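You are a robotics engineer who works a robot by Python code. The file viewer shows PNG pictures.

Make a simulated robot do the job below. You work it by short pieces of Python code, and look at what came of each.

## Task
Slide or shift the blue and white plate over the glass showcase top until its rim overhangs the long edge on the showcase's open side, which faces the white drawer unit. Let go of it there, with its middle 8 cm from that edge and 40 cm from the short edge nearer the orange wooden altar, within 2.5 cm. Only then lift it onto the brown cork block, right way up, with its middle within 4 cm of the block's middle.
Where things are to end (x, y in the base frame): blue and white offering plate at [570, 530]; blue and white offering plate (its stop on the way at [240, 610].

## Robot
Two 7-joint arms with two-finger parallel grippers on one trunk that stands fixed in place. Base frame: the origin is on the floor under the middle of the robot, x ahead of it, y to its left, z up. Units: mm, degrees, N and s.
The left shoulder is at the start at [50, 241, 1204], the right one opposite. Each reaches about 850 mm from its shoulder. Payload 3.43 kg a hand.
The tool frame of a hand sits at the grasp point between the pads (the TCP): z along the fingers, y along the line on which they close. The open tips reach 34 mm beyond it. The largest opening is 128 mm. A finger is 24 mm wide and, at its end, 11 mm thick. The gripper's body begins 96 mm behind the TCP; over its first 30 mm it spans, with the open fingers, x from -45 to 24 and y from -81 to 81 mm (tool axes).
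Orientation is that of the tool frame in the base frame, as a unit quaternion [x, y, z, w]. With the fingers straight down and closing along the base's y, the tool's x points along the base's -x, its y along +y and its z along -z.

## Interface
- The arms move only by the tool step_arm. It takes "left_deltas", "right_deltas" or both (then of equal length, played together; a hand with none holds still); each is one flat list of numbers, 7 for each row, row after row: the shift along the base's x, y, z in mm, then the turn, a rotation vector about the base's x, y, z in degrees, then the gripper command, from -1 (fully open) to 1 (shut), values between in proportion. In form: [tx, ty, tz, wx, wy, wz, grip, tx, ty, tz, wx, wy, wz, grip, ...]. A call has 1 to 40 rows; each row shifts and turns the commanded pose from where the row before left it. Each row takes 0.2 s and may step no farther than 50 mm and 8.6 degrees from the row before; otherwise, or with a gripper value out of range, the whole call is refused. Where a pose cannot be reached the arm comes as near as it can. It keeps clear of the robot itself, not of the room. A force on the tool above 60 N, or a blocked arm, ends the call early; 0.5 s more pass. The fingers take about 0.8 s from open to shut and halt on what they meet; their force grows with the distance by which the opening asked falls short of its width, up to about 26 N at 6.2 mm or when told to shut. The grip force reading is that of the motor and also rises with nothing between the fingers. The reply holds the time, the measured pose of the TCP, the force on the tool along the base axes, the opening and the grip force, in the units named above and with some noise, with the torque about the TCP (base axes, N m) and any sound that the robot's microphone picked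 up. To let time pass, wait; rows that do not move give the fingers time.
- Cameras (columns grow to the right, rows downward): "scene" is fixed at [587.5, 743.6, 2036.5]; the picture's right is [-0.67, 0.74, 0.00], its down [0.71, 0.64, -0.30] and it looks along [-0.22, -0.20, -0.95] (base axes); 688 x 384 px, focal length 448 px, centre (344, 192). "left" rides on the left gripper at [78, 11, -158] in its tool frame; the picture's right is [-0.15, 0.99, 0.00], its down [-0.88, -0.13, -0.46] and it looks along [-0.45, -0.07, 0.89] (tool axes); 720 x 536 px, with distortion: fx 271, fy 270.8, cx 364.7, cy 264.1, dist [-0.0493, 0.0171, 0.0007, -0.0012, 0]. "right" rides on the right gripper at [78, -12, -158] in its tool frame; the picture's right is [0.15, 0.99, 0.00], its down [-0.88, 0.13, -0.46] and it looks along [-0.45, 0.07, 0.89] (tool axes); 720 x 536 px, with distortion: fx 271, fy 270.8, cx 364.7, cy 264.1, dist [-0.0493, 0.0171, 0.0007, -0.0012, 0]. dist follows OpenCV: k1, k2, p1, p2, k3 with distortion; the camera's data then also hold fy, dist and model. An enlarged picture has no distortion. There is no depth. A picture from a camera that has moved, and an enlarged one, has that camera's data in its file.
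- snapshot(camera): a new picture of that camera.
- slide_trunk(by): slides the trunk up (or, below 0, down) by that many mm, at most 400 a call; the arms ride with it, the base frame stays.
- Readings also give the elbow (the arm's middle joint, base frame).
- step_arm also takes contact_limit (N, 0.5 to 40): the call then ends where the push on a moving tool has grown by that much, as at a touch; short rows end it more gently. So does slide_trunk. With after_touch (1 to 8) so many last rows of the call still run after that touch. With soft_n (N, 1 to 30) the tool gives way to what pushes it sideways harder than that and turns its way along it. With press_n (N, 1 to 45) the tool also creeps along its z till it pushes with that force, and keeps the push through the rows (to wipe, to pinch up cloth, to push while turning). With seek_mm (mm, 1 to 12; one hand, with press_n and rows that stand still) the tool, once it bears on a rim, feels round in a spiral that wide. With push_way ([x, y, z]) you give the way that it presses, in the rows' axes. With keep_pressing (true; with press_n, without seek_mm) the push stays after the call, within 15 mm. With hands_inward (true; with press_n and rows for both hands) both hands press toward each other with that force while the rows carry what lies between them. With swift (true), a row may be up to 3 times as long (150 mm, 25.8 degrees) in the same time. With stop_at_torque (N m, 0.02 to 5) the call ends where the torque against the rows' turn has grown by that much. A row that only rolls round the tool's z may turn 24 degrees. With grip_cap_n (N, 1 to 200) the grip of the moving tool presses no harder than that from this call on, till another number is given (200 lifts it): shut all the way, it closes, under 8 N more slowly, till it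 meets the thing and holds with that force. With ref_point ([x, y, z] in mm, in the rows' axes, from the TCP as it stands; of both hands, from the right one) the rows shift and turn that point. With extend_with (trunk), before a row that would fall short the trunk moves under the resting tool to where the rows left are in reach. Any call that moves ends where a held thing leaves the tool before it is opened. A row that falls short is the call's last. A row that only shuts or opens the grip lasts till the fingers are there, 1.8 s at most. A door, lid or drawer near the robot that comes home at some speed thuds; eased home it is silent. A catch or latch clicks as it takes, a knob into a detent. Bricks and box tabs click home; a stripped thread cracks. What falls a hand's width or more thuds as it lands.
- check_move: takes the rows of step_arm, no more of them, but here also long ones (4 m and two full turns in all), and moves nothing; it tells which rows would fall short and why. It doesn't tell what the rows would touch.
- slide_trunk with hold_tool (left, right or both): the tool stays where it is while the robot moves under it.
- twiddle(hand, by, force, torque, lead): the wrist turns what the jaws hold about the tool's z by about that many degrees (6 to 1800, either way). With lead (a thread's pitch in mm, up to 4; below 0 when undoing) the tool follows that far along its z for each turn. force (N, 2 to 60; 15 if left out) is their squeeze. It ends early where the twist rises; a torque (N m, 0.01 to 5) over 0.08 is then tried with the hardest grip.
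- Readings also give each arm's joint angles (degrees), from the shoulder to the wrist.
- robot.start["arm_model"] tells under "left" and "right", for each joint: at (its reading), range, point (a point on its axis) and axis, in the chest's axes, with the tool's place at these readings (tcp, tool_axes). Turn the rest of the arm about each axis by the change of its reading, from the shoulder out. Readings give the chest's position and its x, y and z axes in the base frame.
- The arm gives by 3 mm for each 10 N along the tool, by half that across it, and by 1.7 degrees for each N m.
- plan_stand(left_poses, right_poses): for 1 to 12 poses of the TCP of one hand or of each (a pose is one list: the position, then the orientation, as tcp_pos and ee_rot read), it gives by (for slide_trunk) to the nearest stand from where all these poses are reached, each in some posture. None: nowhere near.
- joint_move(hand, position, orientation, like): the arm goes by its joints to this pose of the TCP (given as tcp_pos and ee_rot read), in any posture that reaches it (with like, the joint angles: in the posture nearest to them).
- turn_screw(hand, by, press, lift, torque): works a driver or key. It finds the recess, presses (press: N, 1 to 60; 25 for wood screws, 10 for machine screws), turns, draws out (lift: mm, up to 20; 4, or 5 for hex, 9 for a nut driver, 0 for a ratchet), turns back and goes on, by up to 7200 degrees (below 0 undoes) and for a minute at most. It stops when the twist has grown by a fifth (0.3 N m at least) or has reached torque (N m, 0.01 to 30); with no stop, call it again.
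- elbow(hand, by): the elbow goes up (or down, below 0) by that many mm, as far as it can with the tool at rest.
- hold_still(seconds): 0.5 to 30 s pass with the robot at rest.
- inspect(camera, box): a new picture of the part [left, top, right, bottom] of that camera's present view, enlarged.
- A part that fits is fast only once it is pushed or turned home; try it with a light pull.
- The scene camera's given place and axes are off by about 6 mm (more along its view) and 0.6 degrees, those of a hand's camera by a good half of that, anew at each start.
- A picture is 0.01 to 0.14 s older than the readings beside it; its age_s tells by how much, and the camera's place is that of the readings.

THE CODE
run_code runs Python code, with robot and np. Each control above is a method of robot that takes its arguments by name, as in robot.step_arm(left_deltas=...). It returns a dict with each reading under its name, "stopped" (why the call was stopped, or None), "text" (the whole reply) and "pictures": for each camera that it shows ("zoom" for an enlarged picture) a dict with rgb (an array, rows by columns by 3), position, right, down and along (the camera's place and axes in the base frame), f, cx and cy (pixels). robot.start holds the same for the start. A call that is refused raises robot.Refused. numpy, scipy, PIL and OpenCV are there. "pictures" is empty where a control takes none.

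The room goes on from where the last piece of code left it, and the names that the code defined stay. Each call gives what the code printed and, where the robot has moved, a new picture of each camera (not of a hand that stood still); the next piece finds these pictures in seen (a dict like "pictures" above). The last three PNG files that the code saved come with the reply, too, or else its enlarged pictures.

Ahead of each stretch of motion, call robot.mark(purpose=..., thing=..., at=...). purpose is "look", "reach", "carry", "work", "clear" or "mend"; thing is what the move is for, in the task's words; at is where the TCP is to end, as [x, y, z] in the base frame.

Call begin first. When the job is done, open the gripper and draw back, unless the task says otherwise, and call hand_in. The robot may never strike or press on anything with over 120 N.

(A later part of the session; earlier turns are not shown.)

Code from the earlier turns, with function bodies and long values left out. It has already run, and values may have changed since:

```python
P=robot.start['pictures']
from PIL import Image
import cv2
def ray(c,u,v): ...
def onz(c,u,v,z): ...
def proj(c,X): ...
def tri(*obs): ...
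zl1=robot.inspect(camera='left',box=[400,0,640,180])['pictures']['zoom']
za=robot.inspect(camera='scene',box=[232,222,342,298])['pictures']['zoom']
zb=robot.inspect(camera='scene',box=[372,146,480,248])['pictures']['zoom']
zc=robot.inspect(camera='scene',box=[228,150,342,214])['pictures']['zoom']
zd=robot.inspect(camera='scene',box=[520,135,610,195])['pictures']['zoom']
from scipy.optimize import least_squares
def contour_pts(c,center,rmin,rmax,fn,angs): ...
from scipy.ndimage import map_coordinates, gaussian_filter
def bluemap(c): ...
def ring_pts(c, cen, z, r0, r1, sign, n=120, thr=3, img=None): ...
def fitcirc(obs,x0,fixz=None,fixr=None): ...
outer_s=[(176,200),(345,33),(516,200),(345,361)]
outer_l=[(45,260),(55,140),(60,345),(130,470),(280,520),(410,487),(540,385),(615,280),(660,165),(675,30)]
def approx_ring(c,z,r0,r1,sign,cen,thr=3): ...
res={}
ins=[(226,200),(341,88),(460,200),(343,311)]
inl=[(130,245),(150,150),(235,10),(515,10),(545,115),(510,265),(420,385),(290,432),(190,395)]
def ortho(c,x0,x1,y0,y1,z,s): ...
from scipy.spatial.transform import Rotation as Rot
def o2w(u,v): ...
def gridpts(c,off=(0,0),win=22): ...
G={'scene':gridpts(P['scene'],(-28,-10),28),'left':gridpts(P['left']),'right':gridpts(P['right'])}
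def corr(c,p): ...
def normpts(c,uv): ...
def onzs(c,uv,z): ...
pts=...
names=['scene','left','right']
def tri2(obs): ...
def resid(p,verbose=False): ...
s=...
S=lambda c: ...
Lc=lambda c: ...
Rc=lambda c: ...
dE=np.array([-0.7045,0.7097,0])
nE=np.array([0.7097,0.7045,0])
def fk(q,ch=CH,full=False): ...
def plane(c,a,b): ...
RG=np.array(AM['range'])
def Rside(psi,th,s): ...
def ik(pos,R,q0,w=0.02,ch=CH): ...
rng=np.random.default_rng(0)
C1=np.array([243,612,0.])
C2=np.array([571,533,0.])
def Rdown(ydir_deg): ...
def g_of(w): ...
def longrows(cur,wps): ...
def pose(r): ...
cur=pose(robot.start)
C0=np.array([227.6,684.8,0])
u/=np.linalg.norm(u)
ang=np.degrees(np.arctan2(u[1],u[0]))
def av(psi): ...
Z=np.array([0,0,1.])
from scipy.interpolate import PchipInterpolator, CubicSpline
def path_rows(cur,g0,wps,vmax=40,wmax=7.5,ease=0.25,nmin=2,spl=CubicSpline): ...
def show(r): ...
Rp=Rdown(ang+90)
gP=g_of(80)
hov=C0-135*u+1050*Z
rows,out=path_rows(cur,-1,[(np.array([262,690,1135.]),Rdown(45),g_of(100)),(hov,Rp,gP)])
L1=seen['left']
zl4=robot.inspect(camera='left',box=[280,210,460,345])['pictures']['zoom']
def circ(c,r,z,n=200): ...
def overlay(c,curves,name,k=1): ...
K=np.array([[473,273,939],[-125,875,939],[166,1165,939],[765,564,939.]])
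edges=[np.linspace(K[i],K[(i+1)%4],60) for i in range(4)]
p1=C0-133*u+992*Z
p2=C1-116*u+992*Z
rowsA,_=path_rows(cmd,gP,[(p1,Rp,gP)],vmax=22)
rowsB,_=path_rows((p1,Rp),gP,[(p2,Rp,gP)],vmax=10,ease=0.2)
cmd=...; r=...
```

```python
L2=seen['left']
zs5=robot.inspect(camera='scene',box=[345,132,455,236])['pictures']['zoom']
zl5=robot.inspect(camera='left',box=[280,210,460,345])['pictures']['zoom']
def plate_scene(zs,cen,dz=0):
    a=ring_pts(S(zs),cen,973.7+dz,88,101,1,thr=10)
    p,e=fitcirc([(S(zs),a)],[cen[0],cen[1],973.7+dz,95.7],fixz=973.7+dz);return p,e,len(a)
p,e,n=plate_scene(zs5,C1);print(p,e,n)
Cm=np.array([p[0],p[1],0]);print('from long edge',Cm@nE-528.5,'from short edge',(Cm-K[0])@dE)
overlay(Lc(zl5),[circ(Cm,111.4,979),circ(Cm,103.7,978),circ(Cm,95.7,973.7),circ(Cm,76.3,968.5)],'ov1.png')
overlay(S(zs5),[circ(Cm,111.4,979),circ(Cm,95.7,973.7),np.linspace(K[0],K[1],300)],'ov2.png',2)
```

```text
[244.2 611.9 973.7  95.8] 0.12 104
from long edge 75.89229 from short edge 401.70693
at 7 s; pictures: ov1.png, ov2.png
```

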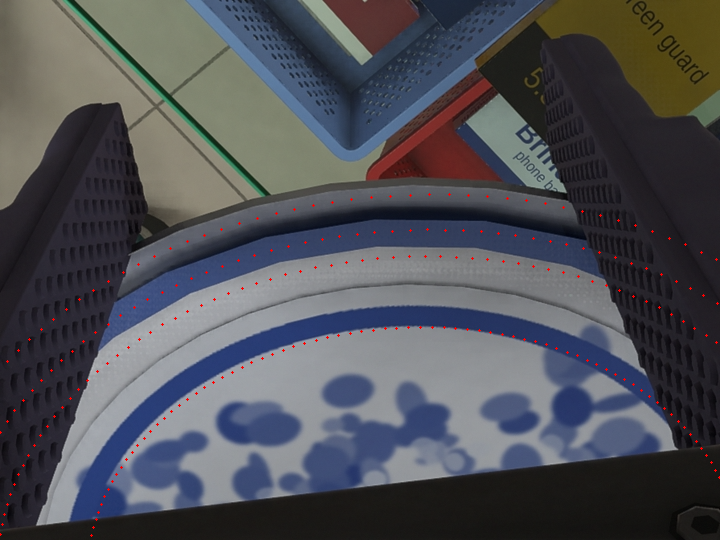

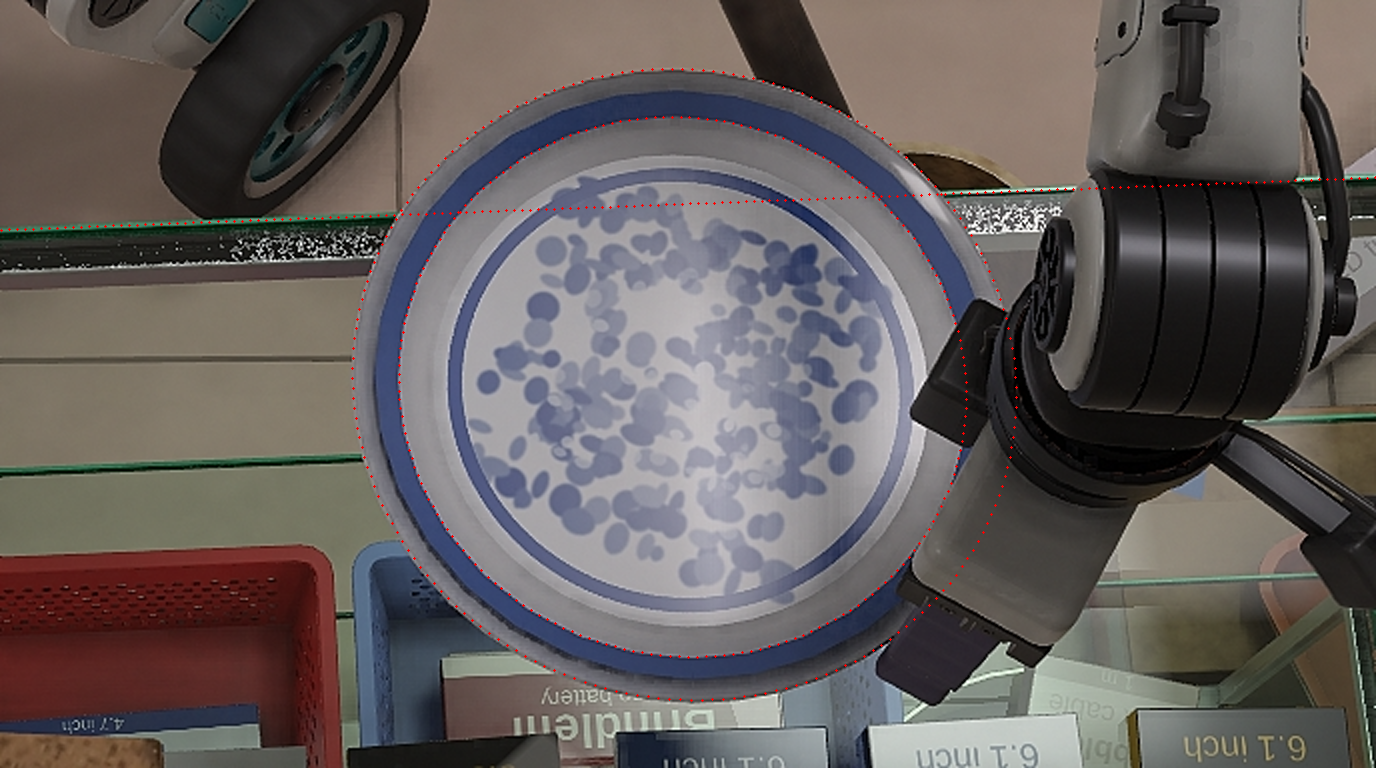

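```python
G['L1']=gridpts(Lc(L1));G['L2']=gridpts(Lc(L2));print(len(G['L1']),len(G['L2']))
pts[6].append(('left',zl4,356,319))
pts.append([('scene',zb,387,271),('left',zl1,466,285),('left',zl4,533,333)])
pts.append([('scene',zs5,420.8,229.3),('left',zl5,348,390)])
pts.append([('scene',zs5,382.5,261.8),('left',zl5,572,405)])
def resid2(p,verbose=False):
    R=[resid(p,verbose)]
    ox,oy,th,pitch=p[18:22];E=np.array([[np.cos(th),np.sin(th)],[-np.sin(th),np.cos(th)]])
    for k,c in (('L1',L1),('L2',L2)):
        X=onzs(corr(c,p[6:12]),G[k][:,2:],0)[:,:2]-[ox,oy]
        r=(X*E[G[k][:,0].astype(int)]).sum(1)-G[k][:,1]*pitch;R.append(r/6)
        if verbose: print(k,r.mean().round(1),r.std().round(1))
    return np.concatenate(R)
s2=least_squares(resid2,s.x,loss='soft_l1',x_scale=np.r_[np.tile([1,1,1,.1,.1,.1],3),1,1,.001,1]);resid2(s2.x,True)
CP={k:s2.x[6*i:6*i+6] for i,k in enumerate(names)}
for n,(a,b) in res.items(): print(n,fitcirc([(S(zb),a),(Lc(zl1),b)],[228,679,970,100]))
print('outer',fitcirc([(S(zb),outer_s),(Lc(zl1),outer_l)],[228,679,970,100]))
print('inner',fitcirc([(S(zb),ins),(Lc(zl1),inl)],[228,679,960,80]))
Image.fromarray(zl4['rgb']).save('a4.png');Image.fromarray(zl5['rgb']).save('a5.png')
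```

```text
42 34
scene [-2.69  5.18 -0.53 -0.42 -0.12 -0.44] grid rms 0.82
left [ 2.04  0.94 -2.65  0.04 -0.11  0.34] grid rms 0.53
right [ 2.32  0.21  3.55  0.1  -0.01 -0.07] grid rms 0.47
[559.3 549.  969.9] 0.6
[545.5 622.5 970.8] 0.4
[455.  569.4 969. ] 1.2
[560.9 657.4 969.5] 1.4
[454.  567.8 939.9] 0.1
[271.4 638.  968.1] 0.0
[213.6 744.  969.8] 2.1
[220.7 623.6 966.5] 0.5
[238.2 634.6 966.6] 0.2
[257.3 741.4 974. ] 8.0
[228.5 671.4 968.6] 1.6
[270.1 671.2 976. ] 6.4
L1 -2.2 1.6
L2 2.0 1.1
rim (array([234.6, 684.6, 980.5, 108.1]), np.float64(1.75))
band_out (array([229.1, 687.7, 977.5, 103.9]), np.float64(0.15))
band_in (array([229.1, 687.7, 973.2,  95.9]), np.float64(0.17))
outer (array([229.2, 687.7, 978.6, 111.5]), np.float64(0.23))
inner (array([229.6, 688.2, 967.9,  76.5]), np.float64(0.1))
at 7 s; pictures: a4.png, a5.png
```

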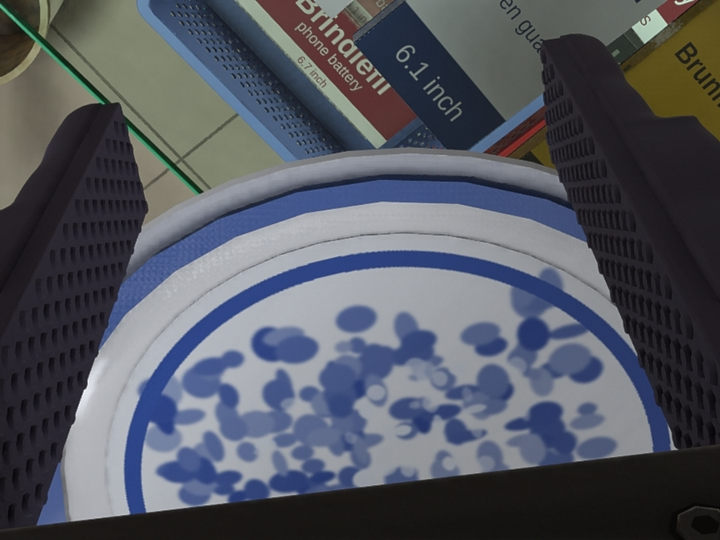

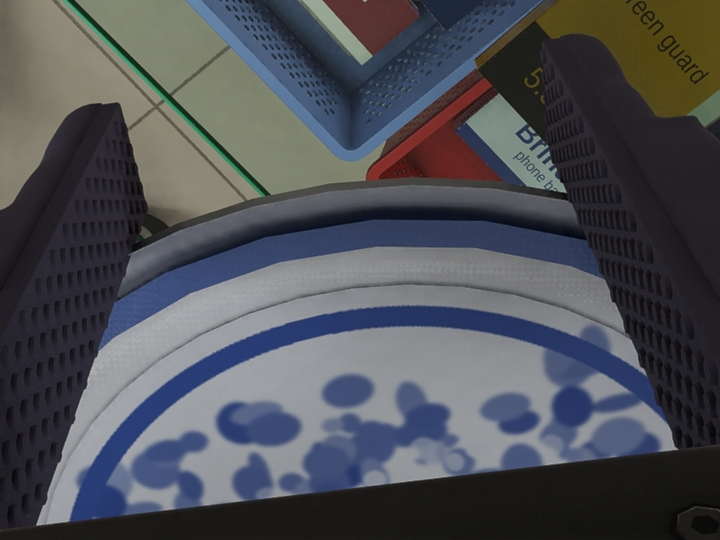

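```python
pts=pts[:9]+[pts[10]]
s2=least_squares(resid2,s.x,loss='soft_l1',x_scale=np.r_[np.tile([1,1,1,.1,.1,.1],3),1,1,.001,1]);print(s2.x[:18].round(2))
CP={k:s2.x[6*i:6*i+6] for i,k in enumerate(names)}
print('band_in',fitcirc([(S(zb),res['band_in'][0]),(Lc(zl1),res['band_in'][1])],[228,679,970,100]))
p,e,n=plate_scene(zs5,C1);print(p);Cm=np.array([p[0],p[1],0])
print('edge n',[round(onz(S(c),u_,v_,939)@nE,1) for c,u_,v_ in [(zc,98,95),(zc,680,74),(zd,330,119)]],Cm@nE)
cs=np.array([onz(S(za),u_,v_,970) for u_,v_ in [(131,35),(555,53),(540,347),(100,328)]]);print(cs.round(0),cs.mean(0))
gS=g_of(44)
for psi in (14,18,22):
    th=25;Rg=Rside(psi,th,1);zt=Rg[:,2];a=av(psi)
    tip=Cm-80*a+964.5*Z;gp=tip-34*zt;pre=gp-48*zt
    w=[(p2-14*u+14*Z,Rp,gP),(np.array([165,725,1048.]),Rside(13,75,1),g_of(70)),(np.array([88,640,1040.]),Rside(psi,45,1),g_of(52)),(pre,Rg,gS)]
    rows,out=path_rows(cmd,gP,w,vmax=32,spl=PchipInterpolator)
    gp2=gp-Cm+C2+31*Z
    rest=longrows((pre,Rg),[(gp,Rg,gS),(gp+60*Z,Rg,1),((gp+gp2)/2+50*Z,Rg,1),(gp2+30*Z,Rg,1),(gp2,Rg,1),(gp2-60*zt,Rg,0)])
    print(psi,len(out),pre.round(0),robot.check_move(left_deltas=rows+rest)['text'])
```

```text
[-1.56  2.24 -0.99 -0.46 -0.14 -0.54  1.06 -0.3  -3.55  0.03 -0.06  0.26
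  2.17 -0.42  2.68  0.1   0.02 -0.16]
band_in (array([227.3, 686.5, 974.3,  95.7]), np.float64(0.13))
[243.8 613.7 973.7  95.7]
edge n [np.float64(530.1), np.float64(530.5), np.float64(529.4)] 605.37651
[[584. 412. 970.]
 [453. 569. 970.]
 [558. 658. 970.]
 [689. 502. 970.]] [571.00984856 535.12931542 970.        ]
14 13 [ 94. 576. 999.] left hand would fall short: row 9, 10, 11, 12, 13, 14, 15, 16, 17, 18, 19 (row 9: joint 2, 6 at its end (1 is at the shoulder); short by 24.0 mm and 7.0 degrees; another posture of the arm reaches the last pose; with extend_with the robot looks for a place from which the rows are in reach)
18 14 [ 97. 566. 999.] left hand would fall short: row 9, 10, 11, 12, 13, 14, 15, 16, 17, 18, 19, 20 (row 9: joint 2, 6 at its end (1 is at the shoulder); short by 14.0 mm and 4.0 degrees; another posture of the arm reaches the last pose; with extend_with the robot looks for a place from which the rows are in reach)
22 14 [101. 556. 999.] left hand would fall short: row 9, 10, 11, 12, 13, 14, 15, 16, 17, 18, 19, 20 (row 9: joint 2, 6 at its end (1 is at the shoulder); short by 20.0 mm and 5.0 degrees; another posture of the arm reaches the last pose; with extend_with the robot looks for a place from which the rows are in reach)
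at 7 s; pictures: scene
```

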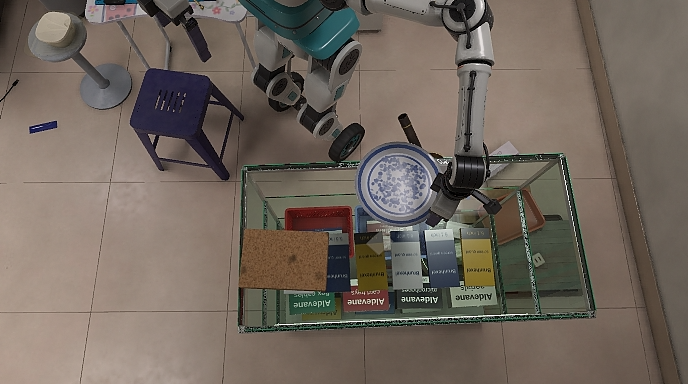

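```python
CHn=np.array(r['chest position']);qn=np.array(r['left_joint angles'])
SH=CHn+[50,241.2,0]
def nullspace(pos,R,N=60):
    sol=[]
    for k in range(N):
        qs=rng.uniform(RG[:,0],RG[:,1]);qs[3]=120
        q,e=ik(pos,R,qs,w=0.003,ch=CHn)
        if e<0.5 and q[1]>60:
            if q[5]<0:
                q2=q.copy();q2[5]*=-1;q2[4]-=180*np.sign(q[4]);q2[6]-=180*np.sign(q[6]);q=q2
            sol.append(np.r_[q,fk(q,CHn,True)[2][3]])
    sol=np.array(sol);return sol[np.argsort(sol[:,7])]
psi=18;Rg=Rside(psi,25,1);zt=Rg[:,2];gp=Cm-80*av(psi)+964.5*Z-34*zt;pre=gp-48*zt
np.set_printoptions(suppress=True,linewidth=160)
print(nullspace(pre,Rg,50).round(0))
print(nullspace(gp,Rg,40).round(0))
```

```text
[[  37.  146. -132.  125.   68.   59.  -79. -112.  428. 1391.]
 [  37.  146. -132.  125.   68.   59.  -79. -111.  428. 1391.]
 [  37.  146. -132.  125.   68.   59.  -79. -111.  428. 1391.]
 [  29.  140. -132.  125.   74.   68.  -83.  -72.  453. 1394.]
 [   6.  127. -127.  125.   85.   89.  -86.   20.  500. 1372.]
 [  -9.  121. -120.  125.   90.   99.  -87.   63.  516. 1347.]
 [ -30.  117. -108.  125.   96.  110.  -86.  105.  527. 1311.]
 [ 148.   64.   73.  125.   97.  111.  -86.  109.  528. 1307.]
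 [ 142.   64.   78.  125.   98.  114.  -85.  119.  530. 1296.]
 [ 142.   64.   78.  125.   98.  114.  -85.  119.  530. 1296.]
 [ 142.   64.   78.  125.   98.  114.  -85.  119.  530. 1296.]
 [ 142.   64.   78.  125.   98.  114.  -85.  119.  530. 1296.]
 [ 142.   64.   78.  125.   98.  114.  -86.  119.  530. 1296.]
 [ 142.   64.   78.  125.   98.  114.  -86.  119.  530. 1296.]
 [ 142.   64.   78.  125.   98.  114.  -86.  119.  530. 1296.]
 [ 142.   64.   78.  125.   98.  114.  -86.  119.  530. 1296.]
 [ 142.   64.   78.  125.   98.  114.  -86.  119.  530. 1296.]]
[[  49.  146. -127.  125.   69.   44.  -80. -144.  429. 1356.]
 [  49.  146. -127.  125.   69.   44.  -80. -144.  429. 1356.]
 [  45.  144. -127.  125.   72.   48.  -82. -127.  439. 1363.]
 [  34.  137. -126.  125.   80.   59.  -85.  -81.  464. 1375.]
 [  33.  137. -126.  125.   80.   60.  -85.  -75.  467. 1375.]
 [  31.  136. -125.  125.   81.   61.  -85.  -68.  470. 1376.]
 [  26.  133. -124.  125.   84.   66.  -86.  -47.  479. 1377.]
 [  20.  131. -122.  125.   86.   71.  -87.  -23.  489. 1375.]
 [  12.  128. -120.  125.   89.   77.  -87.    3.  498. 1371.]
 [  -3.  123. -113.  125.   94.   86.  -87.   49.  511. 1357.]
 [  -4.  123. -112.  125.   95.   88.  -87.   54.  512. 1355.]
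 [  -7.  122. -111.  125.   95.   89.  -86.   61.  514. 1351.]
 [ -10.  122. -109.  125.   96.   91.  -86.   68.  515. 1348.]
 [ 150.   61.   82.  125.  102.  101.  -85.  115.  522. 1319.]
 [ -56.  119.  -82.  125.  109.  114.  -81.  163.  522. 1275.]
 [ 124.   61.   98.  125.  109.  114.  -81.  163.  522. 1275.]
 [ -56.  119.  -82.  125.  109.  114.  -81.  163.  522. 1275.]
 [ 124.   61.   98.  125.  109.  114.  -81.  163.  522. 1275.]]
at 7 s; pictures: none, as the robot has not moved
```

```python
qa,_=ik(p2-14*u+45*Z,Rp,qn,ch=CHn);print(qa.round(0))
for qb0 in ([29,140,-132,125,74,68,-83],[29,140,-132,125,-106,-68,97]):
    qb,e=ik(pre,Rg,np.array(qb0,float),ch=CHn);print(qb.round(0),e)
    for t in np.linspace(0,1,7):
        p_,M,pt=fk(qa+(qb-qa)*t,CHn,True);print(p_.round(0),M[:,2].round(2),M[:,1].round(2),pt[5].round(0))
import time
t0=time.time()
for name,w in {
 'A':[(p2-12*u+55*Z,Rp,gP),(Cm-165*av(psi)+1040*Z,Rside(psi,50,1),gS),(pre,Rg,gS)],
 'B':[(p2-12*u+55*Z,Rp,gP),(Cm-165*av(psi)+1040*Z,Rside(psi,70,1),gS),(pre,Rg,gS)],
 'C':[(p2-12*u+55*Z,Rside(12,85,1),gP),(np.array([170,660,1050.]),Rside(psi,45,1),gS),(np.array([100,590,1030.]),Rside(psi,28,1),gS),(pre,Rg,gS)],
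 }.items():
    rr=robot.check_move(left_deltas=longrows(cmd,w+[(gp,Rg,gS)]));print(name,rr['text'])
print(time.time()-t0, rr.keys())
```

```text
[  29.  115.  -52.   68.  118.  -81. -119.]
[  29.  140. -132.  125.   74.   68.  -83.] 7.06829507321793e-05
[ 216.  739. 1037.] [ 0.  0. -1.] [0.98 0.21 0.  ] [ 216.  739. 1273.]
[193. 792. 994.] [ 0.02  0.29 -0.96] [0.97 0.21 0.08] [ 188.  724. 1220.]
[167. 812. 963.] [ 0.12  0.46 -0.88] [0.97 0.12 0.19] [ 140.  704. 1171.]
[144. 792. 940.] [ 0.29  0.5  -0.82] [0.94 0.01 0.33] [  77.  673. 1132.]
[123. 733. 929.] [ 0.49  0.44 -0.75] [ 0.85 -0.06  0.52] [   8.  629. 1107.]
[107. 650. 946.] [ 0.69  0.34 -0.64] [ 0.68 -0.01  0.73] [ -56.  570. 1096.]
[ 97. 566. 999.] [ 0.86  0.28 -0.42] [0.4  0.13 0.91] [-106.  500. 1099.]
[  29.  140. -132.  125. -106.  -68.   97.] 7.278689624963275e-05
[ 216.  739. 1037.] [ 0.  0. -1.] [0.98 0.21 0.  ] [ 216.  739. 1273.]
[  64.  828. 1049.] [-0.53  0.44 -0.73] [ 0.76  0.63 -0.17] [ 188.  724. 1220.]
[  -2.  887. 1128.] [-0.6   0.78 -0.19] [0.77 0.63 0.14] [ 140.  704. 1171.]
[  22.  898. 1176.] [-0.23  0.96  0.18] [0.93 0.16 0.34] [  77.  673. 1132.]
[  78.  851. 1146.] [0.3  0.94 0.17] [ 0.81 -0.34  0.48] [   8.  629. 1107.]
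[ 109.  736. 1066.] [ 0.7   0.7  -0.13] [ 0.52 -0.37  0.77] [ -56.  570. 1096.]
[ 97. 566. 999.] [ 0.86  0.28 -0.42] [0.4  0.13 0.91] [-106.  500. 1099.]
A left hand would fall short: row 2, 3, 4 (row 2: joint 2, 6 at its end (1 is at the shoulder); short by 56.0 mm and 10.0 degrees; another posture of the arm reaches the last pose; with extend_with the robot looks for a place from which the rows are in reach)
B left hand would fall short: row 2, 3, 4 (row 2: joint 2, 6 at its end (1 is at the shoulder); short by 17.0 mm and 2.0 degrees; another posture of the arm reaches the last pose; with extend_with the robot looks for a place from which the rows are in reach)
C left hand would fall short: row 3, 4, 5 (row 3: joint 2, 6 at its end (1 is at the shoulder); short by 91.0 mm and 15.0 degrees; another posture of the arm reaches the last pose; with extend_with the robot looks for a place from which the rows are in reach)
0.7002100944519043 dict_keys(['stopped', 'text', 'left hand would fall short', 'pictures'])
at 7 s; pictures: scene
```

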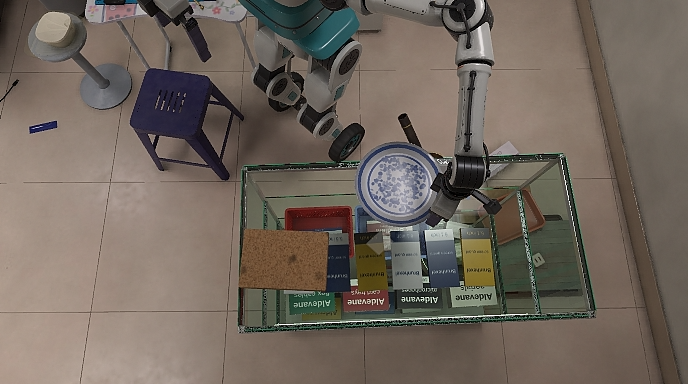

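```python
def hand_pts(w):
    pts_=[]
    for sy in (-1,1):
        for x in (-12,12):
            pts_+= [[x,sy*w/2,34],[x,sy*(w/2+11),34],[x,sy*w/2,0],[x,sy*(w/2+18),0],[x,sy*(w/2+25),-50]]
        for x in (-45,24): pts_+=[[x,sy*81,-96],[x,sy*81,-126]]
    pts_+=[[110,11,-150]]
    return np.array(pts_,float)
def clear(p_,M,w,Cp=Cm):
    X=p_+hand_pts(w)@M.T
    dr=np.hypot(X[:,0]-Cp[0],X[:,1]-Cp[1])-111.5;dz=X[:,2]-982
    dpl=np.where((dr>0)&(dz>0),np.hypot(dr,dz),np.maximum(dr,dz))
    dn=529-X@nE;dz=X[:,2]-939
    dgl=np.where((dn>0)&(dz>0),np.hypot(dn,dz),np.maximum(dn,dz))
    return dpl,dgl
pb=p2-13*u+8*Z
qa,_=ik(pb,Rp,qn,ch=CHn);qb,_=ik(pre,Rg,np.array([29,140,-132,125,74,68,-83.]),ch=CHn)
N=14;ts=np.linspace(0,1,N+1);ws=80+(44-80)*ts
Bs=np.c_[np.sin(np.pi*ts),np.sin(2*np.pi*ts),np.sin(3*np.pi*ts)]
def qpath(x): return qa+np.outer(ts,qb-qa)+Bs@x.reshape(3,7)
def cost(x):
    Q=qpath(x);R=[(np.diff(Q,axis=0)*0.25).ravel(),(np.diff(Q,2,axis=0)*1.0).ravel()];Ps=[]
    for k,q in enumerate(Q):
        p_,M=fk(q,CHn);Ps.append(p_)
        if 0<k<N:
            a_,b_=clear(p_,M,ws[k]);m=min(30,12+8*min(k,N-k))
            R+= [np.clip(m-a_,0,None),np.clip(min(35,19+6*k)-b_,0,None)]
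    Ps=np.array(Ps);R+=[np.diff(Ps,axis=0).ravel()*0.3,np.diff(Ps,2,axis=0).ravel()*0.5,np.clip(Q-(RG[:,1]-6),0,None).ravel()*3,np.clip(RG[:,0]+6-Q,0,None).ravel()*3]
    return np.concatenate(R)
so=least_squares(cost,np.zeros(21),max_nfev=40);Q=qpath(so.x)
W=[]
for k,q in enumerate(Q):
    p_,M=fk(q,CHn);a_,b_=clear(p_,M,ws[k]);print(q.round(0),p_.round(0),M[:,2].round(2),a_.min().round(0),b_.min().round(0));W.append((p_,M,g_of(ws[k])))
W[-1]=(pre,Rg,gS);W[0]=(pb,Rp,gP)
rows,out=path_rows(cmd,gP,W,vmax=32,spl=PchipInterpolator)
gp2=gp-Cm+C2+31*Z
rest=longrows((pre,Rg),[(gp,Rg,gS),(gp+60*Z,Rg,1),((gp+gp2)/2+50*Z,Rg,1),(gp2+30*Z,Rg,1),(gp2,Rg,1),(gp2-60*zt,Rg,0)])
print(len(out),robot.check_move(left_deltas=rows+rest)['text'])
```

```text
[  31.  113.  -57.   69.  118.  -76. -119.] [ 216.  738. 1000.] [ 0.  0. -1.] 10.0 27.0
[  29.  122.  -62.   81.  118.  -60. -120.] [ 210.  750. 1010.] [ 0.06  0.18 -0.98] 24.0 31.0
[  27.  130.  -67.   91.  117.  -44. -121.] [ 203.  753. 1016.] [ 0.14  0.31 -0.94] 28.0 34.0
[  26.  136.  -73.  100.  115.  -28. -121.] [ 195.  753. 1019.] [ 0.24  0.42 -0.88] 30.0 34.0
[  25.  139.  -80.  106.  112.  -11. -121.] [ 187.  751. 1020.] [ 0.35  0.49 -0.8 ] 31.0 34.0
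[  24.  141.  -87.  110.  108.    5. -120.] [ 178.  747. 1022.] [ 0.46  0.53 -0.71] 31.0 34.0
[  23.  142.  -95.  113.  103.   21. -118.] [ 167.  738. 1022.] [ 0.56  0.54 -0.63] 30.0 35.0
[  21.  142. -102.  114.   98.   34. -116.] [ 153.  723. 1023.] [ 0.64  0.52 -0.57] 30.0 36.0
[  20.  141. -108.  116.   94.   45. -114.] [ 137.  704. 1024.] [ 0.7   0.49 -0.53] 33.0 36.0
[  18.  141. -113.  117.   90.   54. -110.] [ 120.  682. 1024.] [ 0.73  0.46 -0.5 ] 34.0 37.0
[  18.  141. -118.  118.   87.   60. -106.] [ 105.  661. 1025.] [ 0.76  0.43 -0.49] 31.0 36.0
[  18.  141. -122.  120.   84.   64. -102.] [  95.  639. 1022.] [ 0.78  0.4  -0.49] 29.0 34.0
[  21.  141. -125.  122.   81.   66.  -96.] [  90.  616. 1016.] [ 0.8   0.36 -0.48] 26.0 34.0
[  24.  141. -129.  123.   78.   67.  -89.] [  91.  592. 1008.] [ 0.83  0.33 -0.45] 23.0 36.0
[  29.  140. -132.  125.   74.   68.  -83.] [ 97. 566. 999.] [ 0.86  0.28 -0.42] 22.0 44.0
22 every row is in reach
at 7 s; pictures: scene
```

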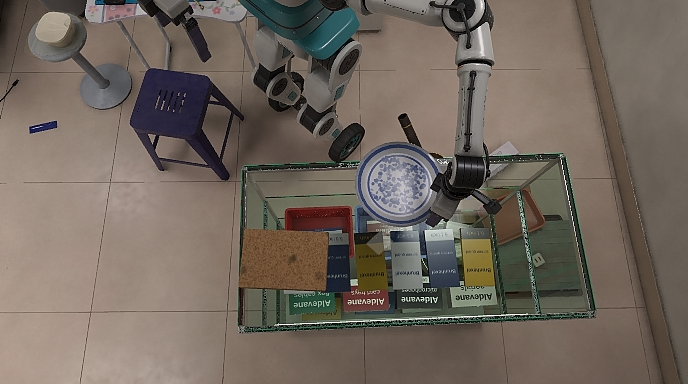

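```python
def variant(dz,dp):
    W2=[]
    for k,(p_,M,g) in enumerate(W):
        b=np.sin(np.pi*k/N)
        W2.append((p_+dz*b*Z,M@Rot.from_rotvec([dp[0]*b,dp[1]*b,0],degrees=True).as_matrix(),g))
    return W2
for dz,dp in [(15,(0,0)),(15,(4,0)),(15,(-4,0)),(15,(0,4)),(15,(0,-4)),(15,(0,-8)),(15,(0,8)),(25,(0,0))]:
    rows,out=path_rows(cmd,gP,variant(dz,dp),vmax=32,spl=PchipInterpolator)
    print(dz,dp,len(out),robot.check_move(left_deltas=rows+rest)['text'][:150])
```

```text
15 (0, 0) 22 every row is in reach
15 (4, 0) 22 every row is in reach
15 (-4, 0) 22 left hand would fall short: row 12, 13, 14, 15, 16, 17, 18, 19, 20, 21, 22, 23, 24, 25 (row 12: joint 2 at its end (1 is at the shoulder); short by 14
15 (0, 4) 23 every row is in reach
15 (0, -4) 21 left hand would fall short: row 11, 12, 13, 14, 15, 16, 17, 18, 19, 20, 21, 22, 23, 24 (row 11: joint 2 at its end (1 is at the shoulder); short by 5.
15 (0, -8) 21 left hand would fall short: row 12, 13, 14, 15, 16, 17, 18, 19, 20, 21, 22, 23, 24, 25, 26, 27 (row 12: joint 1, 2 at its end (1 is at the shoulder); 
15 (0, 8) 23 every row is in reach
25 (0, 0) 22 every row is in reach
at 7 s; pictures: scene
```

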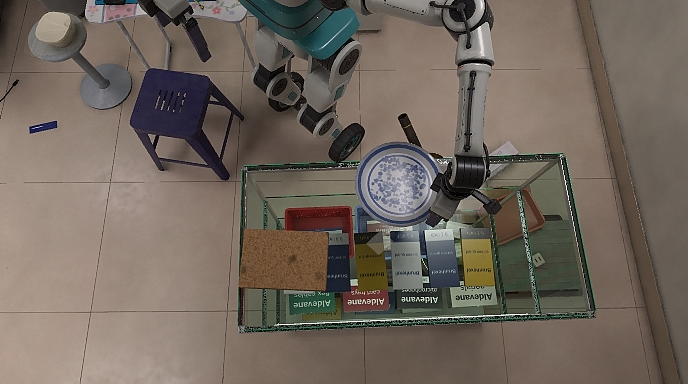

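```python
for dx in (-4,0,4,8,12):
    line=''
    for dy in (-4,0,4,8,12,16):
        rows,out=path_rows(cmd,gP,variant(18,(dx,dy)),vmax=32,spl=PchipInterpolator)
        t=robot.check_move(left_deltas=rows+rest)['text']
        line+=' ok' if 'every row' in t else ' --'
    print(dx,line)
for dp in [(0,0),(4,4),(4,8)]:
    Wv=variant(18,dp);q=qn.copy();print(dp)
    rows,out=path_rows(cmd,gP,Wv,vmax=32,spl=PchipInterpolator)
    for p_,M,g in out:
        q,e=ik(p_,M,q,w=0.02,ch=CHn);a_,b_=clear(p_,M,(1-g)*64);print(q.round(0),round(e,1),a_.min().round(0),b_.min().round(0))
```

```text
-4  -- -- ok ok ok ok
0  -- ok ok ok ok ok
4  ok ok ok ok ok ok
8  ok ok ok ok ok ok
12  -- -- ok ok ok ok
(0, 0)
[  31.  114.  -58.   73.  118.  -74. -117.] 0.0 0.0 20.0
[  31.  113.  -57.   70.  118.  -76. -118.] 0.0 7.0 25.0
[  31.  114.  -57.   70.  117.  -75. -119.] 0.0 16.0 31.0
[  33.  117.  -60.   75.  115.  -70. -119.] 0.0 20.0 33.0
[  35.  121.  -63.   81.  113.  -63. -118.] 0.0 24.0 36.0
[  37.  126.  -66.   89.  109.  -55. -118.] 0.0 29.0 40.0
[  40.  130.  -71.   96.  105.  -46. -116.] 0.0 33.0 44.0
[  43.  135.  -75.  102.   99.  -37. -115.] 0.0 37.0 46.0
[  46.  138.  -81.  107.   93.  -28. -113.] 0.0 41.0 48.0
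[  51.  142.  -87.  110.   86.  -19. -112.] 0.0 44.0 50.0
[  56.  146.  -93.  113.   84.  -10. -116.] 0.0 46.0 52.0
[  30.  146. -101.  115.   89.   26. -112.] 0.0 48.0 54.0
[  26.  146. -109.  117.   87.   41. -109.] 0.0 41.0 54.0
[  23.  146. -114.  118.   83.   51. -105.] 0.0 36.0 52.0
[  23.  146. -120.  120.   80.   57. -100.] 0.0 32.0 47.0
[  24.  145. -123.  121.   78.   60.  -96.] 0.0 28.0 41.0
[  25.  144. -126.  123.   77.   63.  -91.] 0.0 24.0 41.0
[  26.  143. -128.  123.   76.   65.  -88.] 0.0 23.0 39.0
[  27.  142. -130.  124.   75.   66.  -86.] 0.0 22.0 40.0
[  28.  141. -131.  124.   75.   67.  -84.] 0.0 22.0 42.0
[  29.  140. -132.  125.   74.   68.  -83.] 0.0 22.0 43.0
[  29.  140. -132.  125.   74.   68.  -83.] 0.0 22.0 44.0
(4, 4)
[  31.  114.  -58.   73.  118.  -74. -117.] 0.0 0.0 20.0
[  31.  113.  -57.   70.  118.  -76. -118.] 0.0 8.0 25.0
[  31.  114.  -57.   70.  117.  -75. -119.] 0.0 16.0 31.0
[  32.  117.  -59.   75.  115.  -70. -118.] 0.0 21.0 33.0
[  33.  121.  -62.   82.  112.  -63. -117.] 0.0 24.0 36.0
[  35.  126.  -65.   90.  107.  -55. -115.] 0.0 29.0 41.0
[  37.  131.  -69.   97.  101.  -47. -111.] 0.0 33.0 45.0
[  39.  135.  -74.  104.   92.  -37. -106.] 0.0 38.0 48.0
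[ 44. 138. -79. 109.  80. -29. -99.] 0.0 42.0 50.0
[ 54. 141. -86. 114.  66. -25. -93.] 0.0 45.0 52.0
[ 63. 146. -93. 117.  55. -20. -91.] 0.0 46.0 54.0
[  24.  146. -100.  120.  -71.  -30.   52.] 0.1 47.0 55.0
[  20.  146. -108.  121.  -80.  -44.   61.] 0.0 44.0 55.0
[  18.  146. -114.  123.  -87.  -53.   69.] 0.0 38.0 52.0
[  19.  146. -119.  123.  -93.  -57.   76.] 0.0 34.0 46.0
[  20.  145. -123.  124.  -97.  -61.   82.] 0.0 29.0 41.0
[  22.  143. -126.  124. -100.  -64.   87.] 0.0 25.0 41.0
[  23.  142. -128.  125. -101.  -67.   91.] 0.0 23.0 39.0
[  24.  140. -130.  125. -103.  -68.   93.] 0.0 22.0 40.0
[  25.  139. -131.  125. -103.  -70.   95.] 0.0 22.0 42.0
[  26.  138. -132.  125. -104.  -70.   96.] 0.0 22.0 43.0
[  26.  138. -132.  125. -104.  -71.   97.] 0.0 22.0 44.0
(4, 8)
[  31.  114.  -58.   73.  118.  -74. -117.] 0.0 0.0 20.0
[  31.  113.  -57.   70.  118.  -76. -118.] 0.0 7.0 25.0
[  31.  114.  -57.   70.  117.  -75. -119.] 0.0 15.0 31.0
[  32.  117.  -59.   75.  115.  -71. -118.] 0.0 20.0 33.0
[  33.  120.  -61.   81.  112.  -64. -116.] 0.0 24.0 35.0
[  34.  125.  -64.   89.  107.  -57. -114.] 0.0 28.0 40.0
[  36.  129.  -67.   96.  101.  -48. -110.] 0.0 33.0 44.0
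[  37.  134.  -72.  103.   92.  -39. -104.] 0.0 37.0 47.0
[ 41. 137. -77. 109.  78. -32. -94.] 0.0 42.0 50.0
[ 51. 139. -83. 114.  62. -30. -86.] 0.0 45.0 52.0
[ 63. 143. -91. 118.  48. -28. -83.] 0.0 48.0 54.0
[ 44. 146. -97. 121. -23. -17.  -4.] 0.3 48.0 56.0
[  27.  146. -104.  123.  -66.  -36.   45.] 0.0 50.0 56.0
[  22.  146. -111.  124.  -77.  -48.   57.] 0.0 43.0 55.0
[  20.  146. -116.  125.  -85.  -55.   66.] 0.0 38.0 51.0
[  20.  146. -121.  125.  -91.  -59.   74.] 0.0 33.0 45.0
[  21.  145. -124.  125.  -95.  -62.   81.] 0.0 28.0 41.0
[  22.  143. -126.  125.  -98.  -65.   86.] 0.0 24.0 40.0
[  23.  141. -128.  125. -101.  -67.   90.] 0.0 23.0 39.0
[  24.  140. -130.  125. -102.  -69.   93.] 0.0 22.0 41.0
[  25.  139. -131.  125. -103.  -70.   95.] 0.0 22.0 42.0
[  26.  138. -132.  125. -104.  -71.   96.] 0.0 22.0 43.0
[  26.  138. -132.  125. -104.  -71.   97.] 0.0 22.0 44.0
at 7 s; pictures: scene
```

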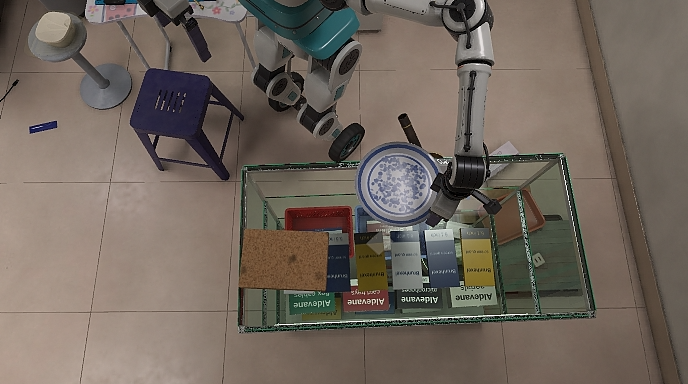

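```python
Wv=variant(18,(4,12))
pc=p2-16*u+10*Z
rowsA,_=path_rows(cmd,gP,[(pc,Rp,gP)],vmax=12,nmin=2)
rowsB,out=path_rows((pc,Rp),gP,Wv[2:],vmax=32,wmax=7,ease=0.18,spl=PchipInterpolator)
print(len(out),min(clear(p_,M,(1-g)*64)[0].min() for p_,M,g in out),min(clear(p_,M,(1-g)*64)[1].min() for p_,M,g in out))
t=robot.check_move(left_deltas=rowsA+rowsB+rest)['text'];print(t)
if 'every row' in t:
    robot.mark(purpose='clear',thing='blue and white plate',at=[float(x) for x in pc.round(0)])
    r=robot.step_arm(left_deltas=rowsA);show(r);cmd=(pc,Rp)
    t=robot.check_move(left_deltas=rowsB+rest)['text'];print(t)
    if 'every row' in t:
        robot.mark(purpose='reach',thing='blue and white plate',at=[float(x) for x in pre.round(0)])
        r=robot.step_arm(left_deltas=rowsB);show(r);cmd=(pre,Rg)
```

```text
23 13.985244075618553 29.486952258191536
every row is in reach
{'stopped': None, 'time_s': 8.3, 'left_tcp_pos': [218.2, 740.3, 1000.6], 'left_ee_rot': [0.628, 0.778, 0.0, 0.0], 'left_force': [-0.8, -0.3, -0.5], 'left_wrist_torque': [-0.05, 0.02, 0.01], 'left_opening': 80.1, 'left_gripper_force': 0.0, 'left_joint angles': [30.6, 112.6, -56.2, 68.3, 117.3, -76.9, -118.7], 'left_elbow': [6.5, 532.4, 1295.5], "left joints allow a turn about the tool's z of": [50.0, -310.0], 'chest position': [0.1, 0.7, 1201.2]}
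every row is in reach
{'stopped': None, 'time_s': 16.6, 'left_tcp_pos': [97.4, 564.2, 999.5], 'left_ee_rot': [0.494, 0.683, 0.434, 0.318], 'left_force': [0.1, -1.3, 0.5], 'left_wrist_torque': [-0.03, 0.04, -0.02], 'left_opening': 47.9, 'left_gripper_force': 0.1, 'left_joint angles': [-3.2, 122.7, -122.5, 124.7, -91.1, -94.9, 93.4], 'left_elbow': [47.4, 511.2, 1357.7], "left joints allow a turn about the tool's z of": [260.0, -70.0], 'chest position': [-0.1, -0.8, 1203.9]}
at 17 s; pictures: scene, left
```

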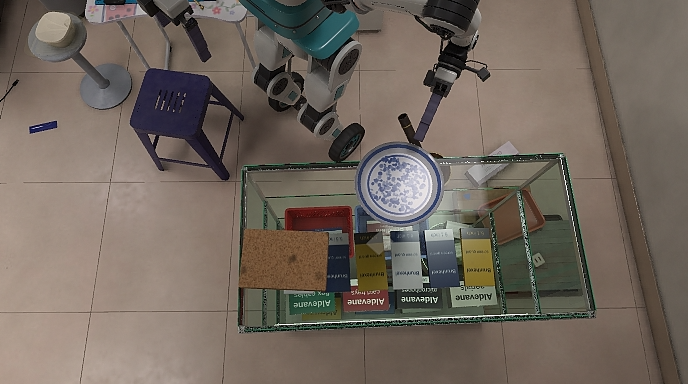

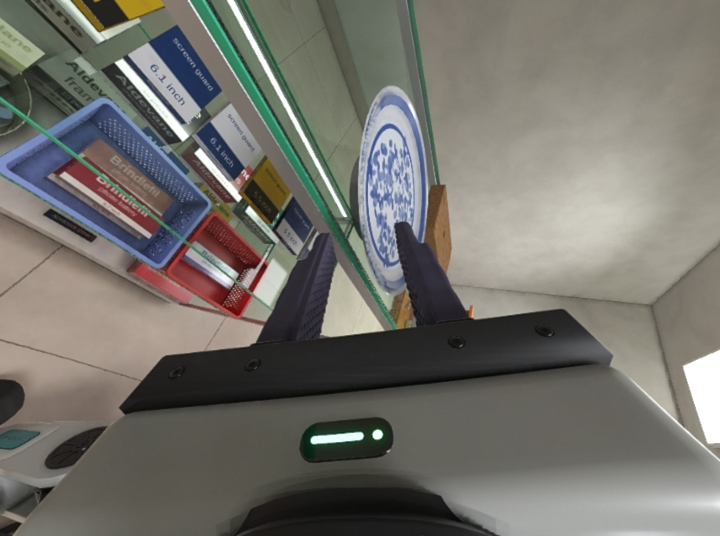

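```python
L3=seen['left']
zl6=robot.inspect(camera='left',box=[300,75,470,335])['pictures']['zoom']
zl7=robot.inspect(camera='left',box=[320,150,440,310])['pictures']['zoom']
zs6=robot.inspect(camera='scene',box=[345,100,465,236])['pictures']['zoom']
p,e,n=plate_scene(zs6,C1);print(p,e,n)
overlay(Lc(zl6),[circ(Cm,111.4,979,100),circ(Cm,95.7,973.7,100),circ(Cm,76.3,968.5,100),circ(Cm,60,939,100),np.linspace(K[0],K[1],300)],'ov1.png',2)
Image.fromarray(np.clip((zl7['rgb']/255.)**0.6*255,0,255).astype('uint8')).resize((1440,1080),Image.LANCZOS).save('a7.png')
```

```text
[243.9 613.1 973.7  95.8] 0.12 120
at 17 s; pictures: ov1.png, a7.png
```

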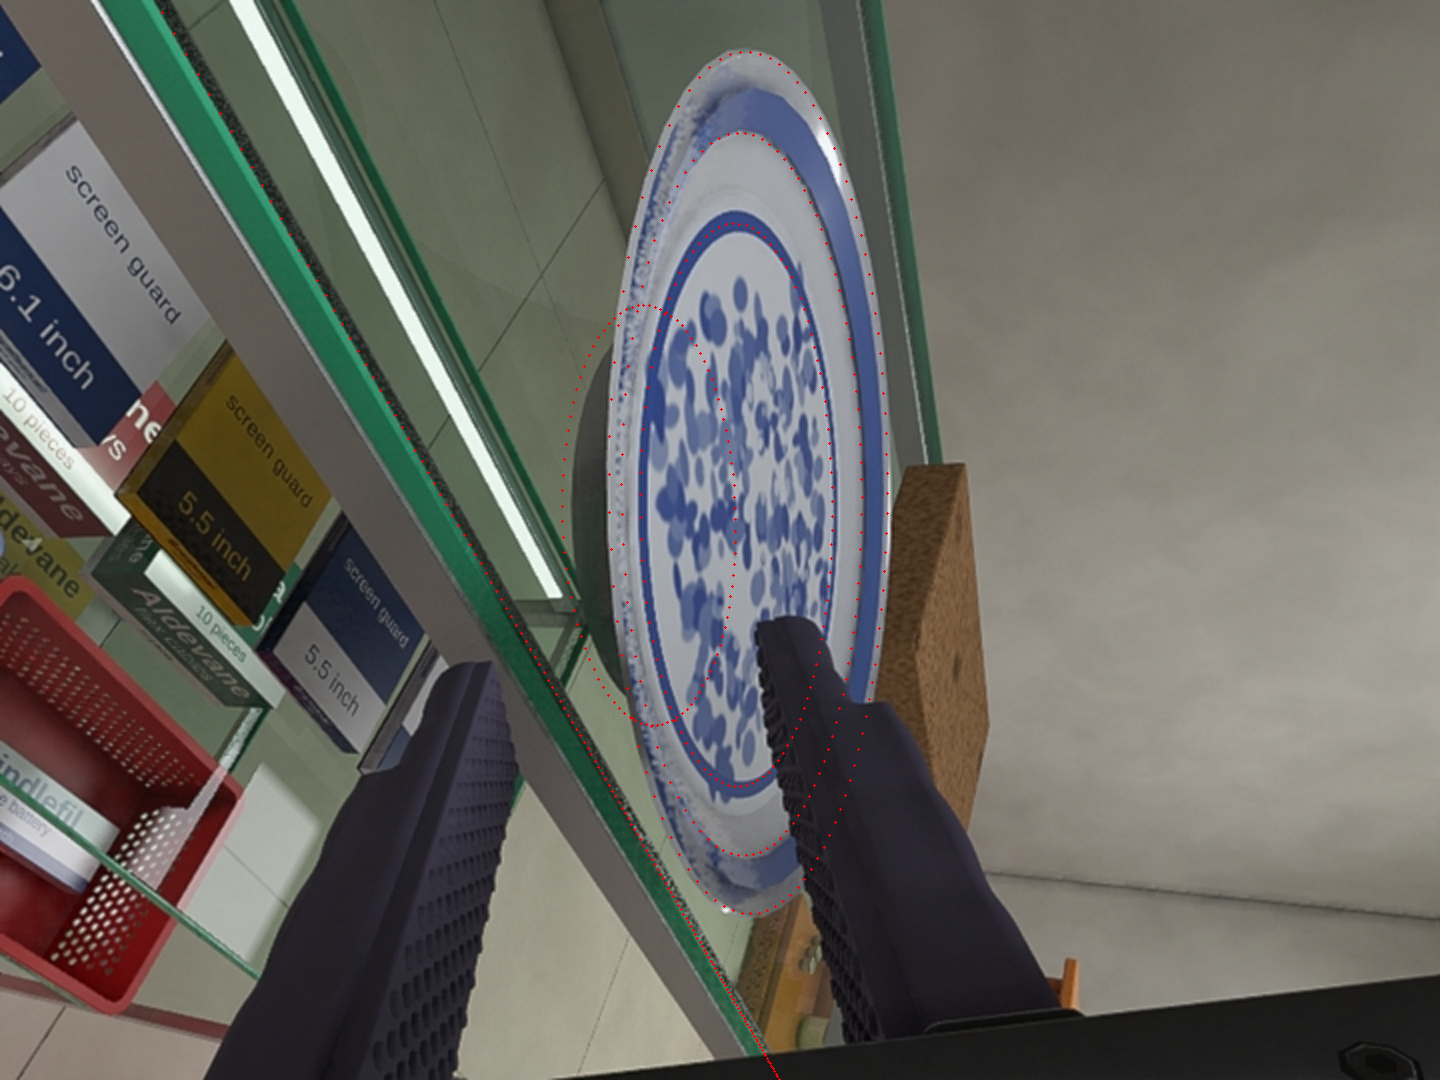

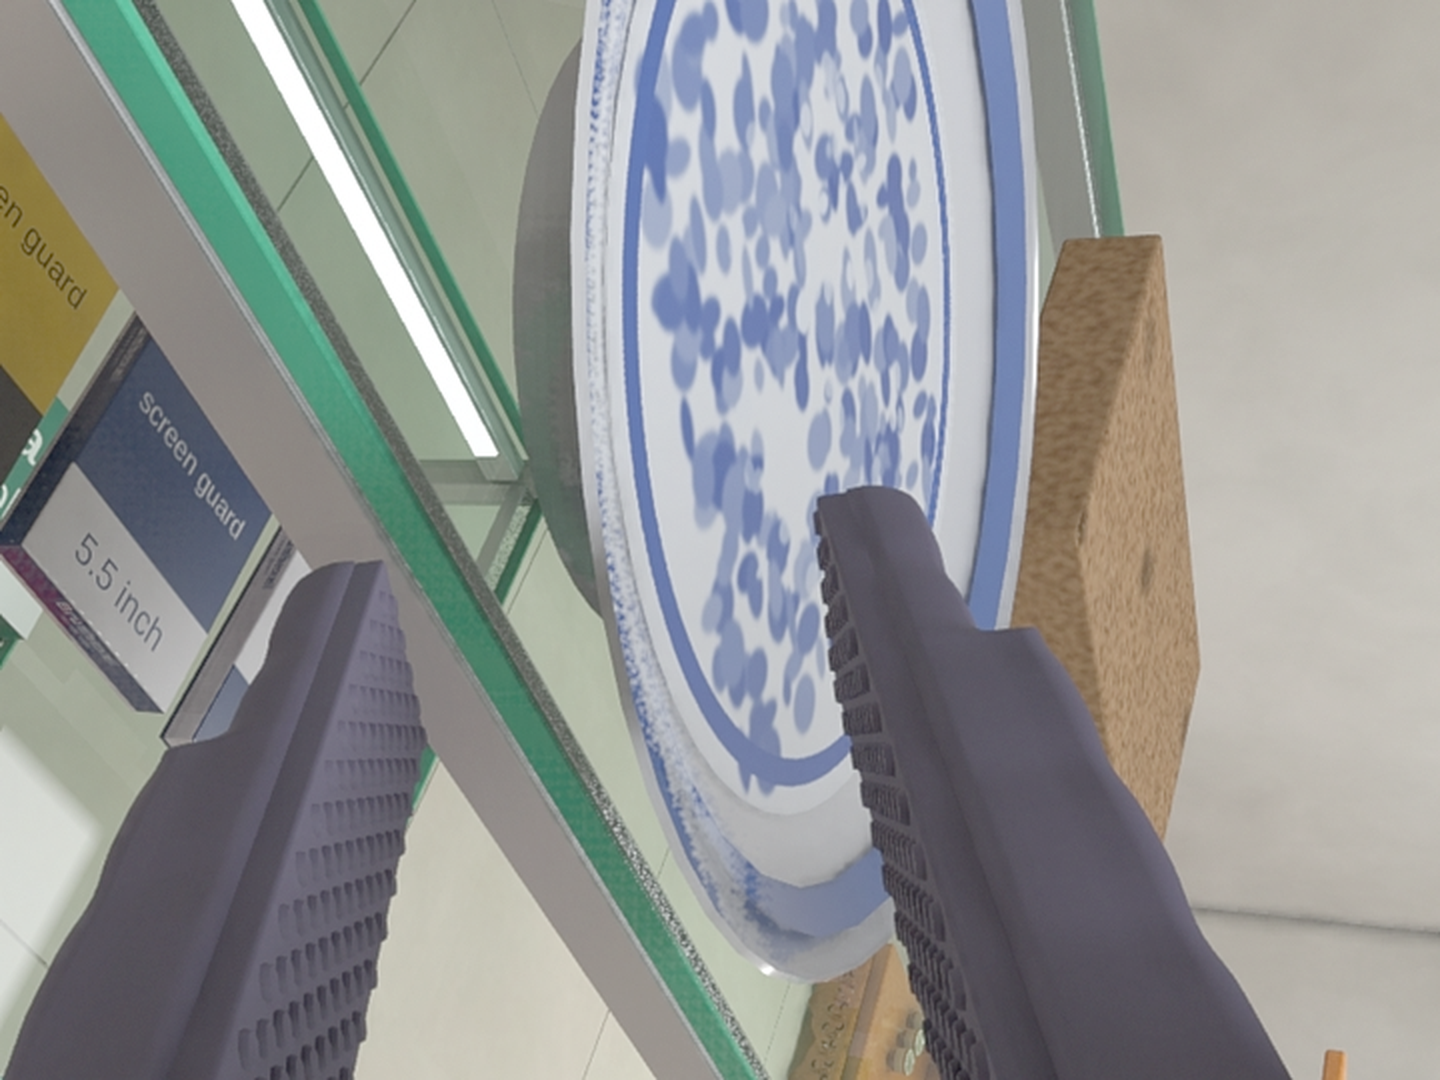

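```python
def far(c,pp,z):
    X=onzs(c,pp,z);d=X[:,:2]-Cm[:2];v=Cm[:2]-c['position'][:2];v/=np.linalg.norm(v)
    return pp[(d@v)/np.linalg.norm(d,axis=1)>-0.3]
Cm=np.array([243.9,613.3,0])
for name,z,r0,r1,sg in [('band_out',978,99,109,-1),('band_in',973.7,90,100,1),('ring_out',968.3,75,83,-1),('ring_in',968.3,70,77,1)]:
    a=ring_pts(S(zs6),Cm,z,r0,r1,sg,thr=10);b=far(Lc(zl6),ring_pts(Lc(zl6),Cm,z,r0,r1,sg,thr=4),z)
    print(name,len(a),len(b),fitcirc([(S(zs6),a),(Lc(zl6),b)],[Cm[0],Cm[1],z,100]))
lum=gaussian_filter(zs6['rgb'].astype(float).mean(2),0.7)
a=ring_pts(S(zs6),Cm,968.3,80,90,-1,thr=5,img=lum);print('floor edge',len(a),fitcirc([(S(zs6),a)],[Cm[0],Cm[1],968.3,83],fixz=968.3))
ft=np.array([(583,410),(573,480),(573,530),(580,590),(597,645),(620,688),(597,372)])/2
for z in (937,939,941): print('foot',z,np.linalg.norm(onzs(Lc(zl6),ft,z)[:,:2]-Cm[:2],axis=1).round(1))
rim=np.array([(607,480),(611,380),(625,260),(660,135),(740,48),(612,590),(630,730),(665,835),(745,917),(830,140),(870,280),(890,470),(885,620)])/2
a=np.array([(u_,v_) for u_,v_ in ring_pts(S(zs6),Cm,979,107,116,-1,thr=2)])
for z in (976,977,978,979,980): print('rim',z,np.linalg.norm(onzs(Lc(zl6),rim,z)[:,:2]-Cm[:2],axis=1).round(1))
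# fingertips as seen, in the tool frame
pp,MM=pose(r)
for u_,v_ in [(385/2,562/2),(818/2,497/2)]:
    o,d=ray(Lc(zl7),u_,v_);o=MM.T@(o-pp);d=MM.T@d;print('tip at z=34',(o+d*(34-o[2])/d[2]).round(1))
```

```text
band_out 118 57 (array([244.3, 613.4, 979.1, 103.6]), np.float64(0.2))
band_in 120 57 (array([244.2, 613.3, 974.7,  95.8]), np.float64(0.21))
ring_out 73 47 (array([244.1, 613.5, 969.3,  79.2]), np.float64(0.21))
ring_in 64 48 (array([244.1, 613.5, 968.9,  74.3]), np.float64(0.23))
floor edge 111 (array([244. , 613.2, 968.3,  83.9]), np.float64(0.14))
foot 937 [52.  51.2 51.  51.2 51.2 52.9 52.4]
foot 939 [54.9 54.7 54.5 54.6 53.9 54.5 54.6]
foot 941 [57.8 58.1 58.1 58.  56.8 56.3 56.9]
rim 976 [106.3 106.4 107.7 109.4 113.1 106.3 108.2 108.9 112.7 118.  122.6 129.5 131.4]
rim 977 [108.2 108.2 109.3 110.5 112.8 108.2 109.9 110.1 112.5 115.8 119.2 125.4 127.3]
rim 978 [110.1 110.1 110.8 111.5 112.6 110.1 111.6 111.4 112.3 113.6 115.8 121.2 123.3]
rim 979 [112.1 111.9 112.4 112.6 112.5 112.  113.2 112.6 112.2 111.5 112.4 117.  119.2]
rim 980 [114.  113.7 114.1 113.8 112.4 113.9 115.  113.9 112.2 109.5 109.1 112.9 115.2]
tip at z=34 [ 12.3 -23.5  34. ]
tip at z=34 [12.6 26.6 34. ]
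at 17 s; pictures: none, as the robot has not moved
```

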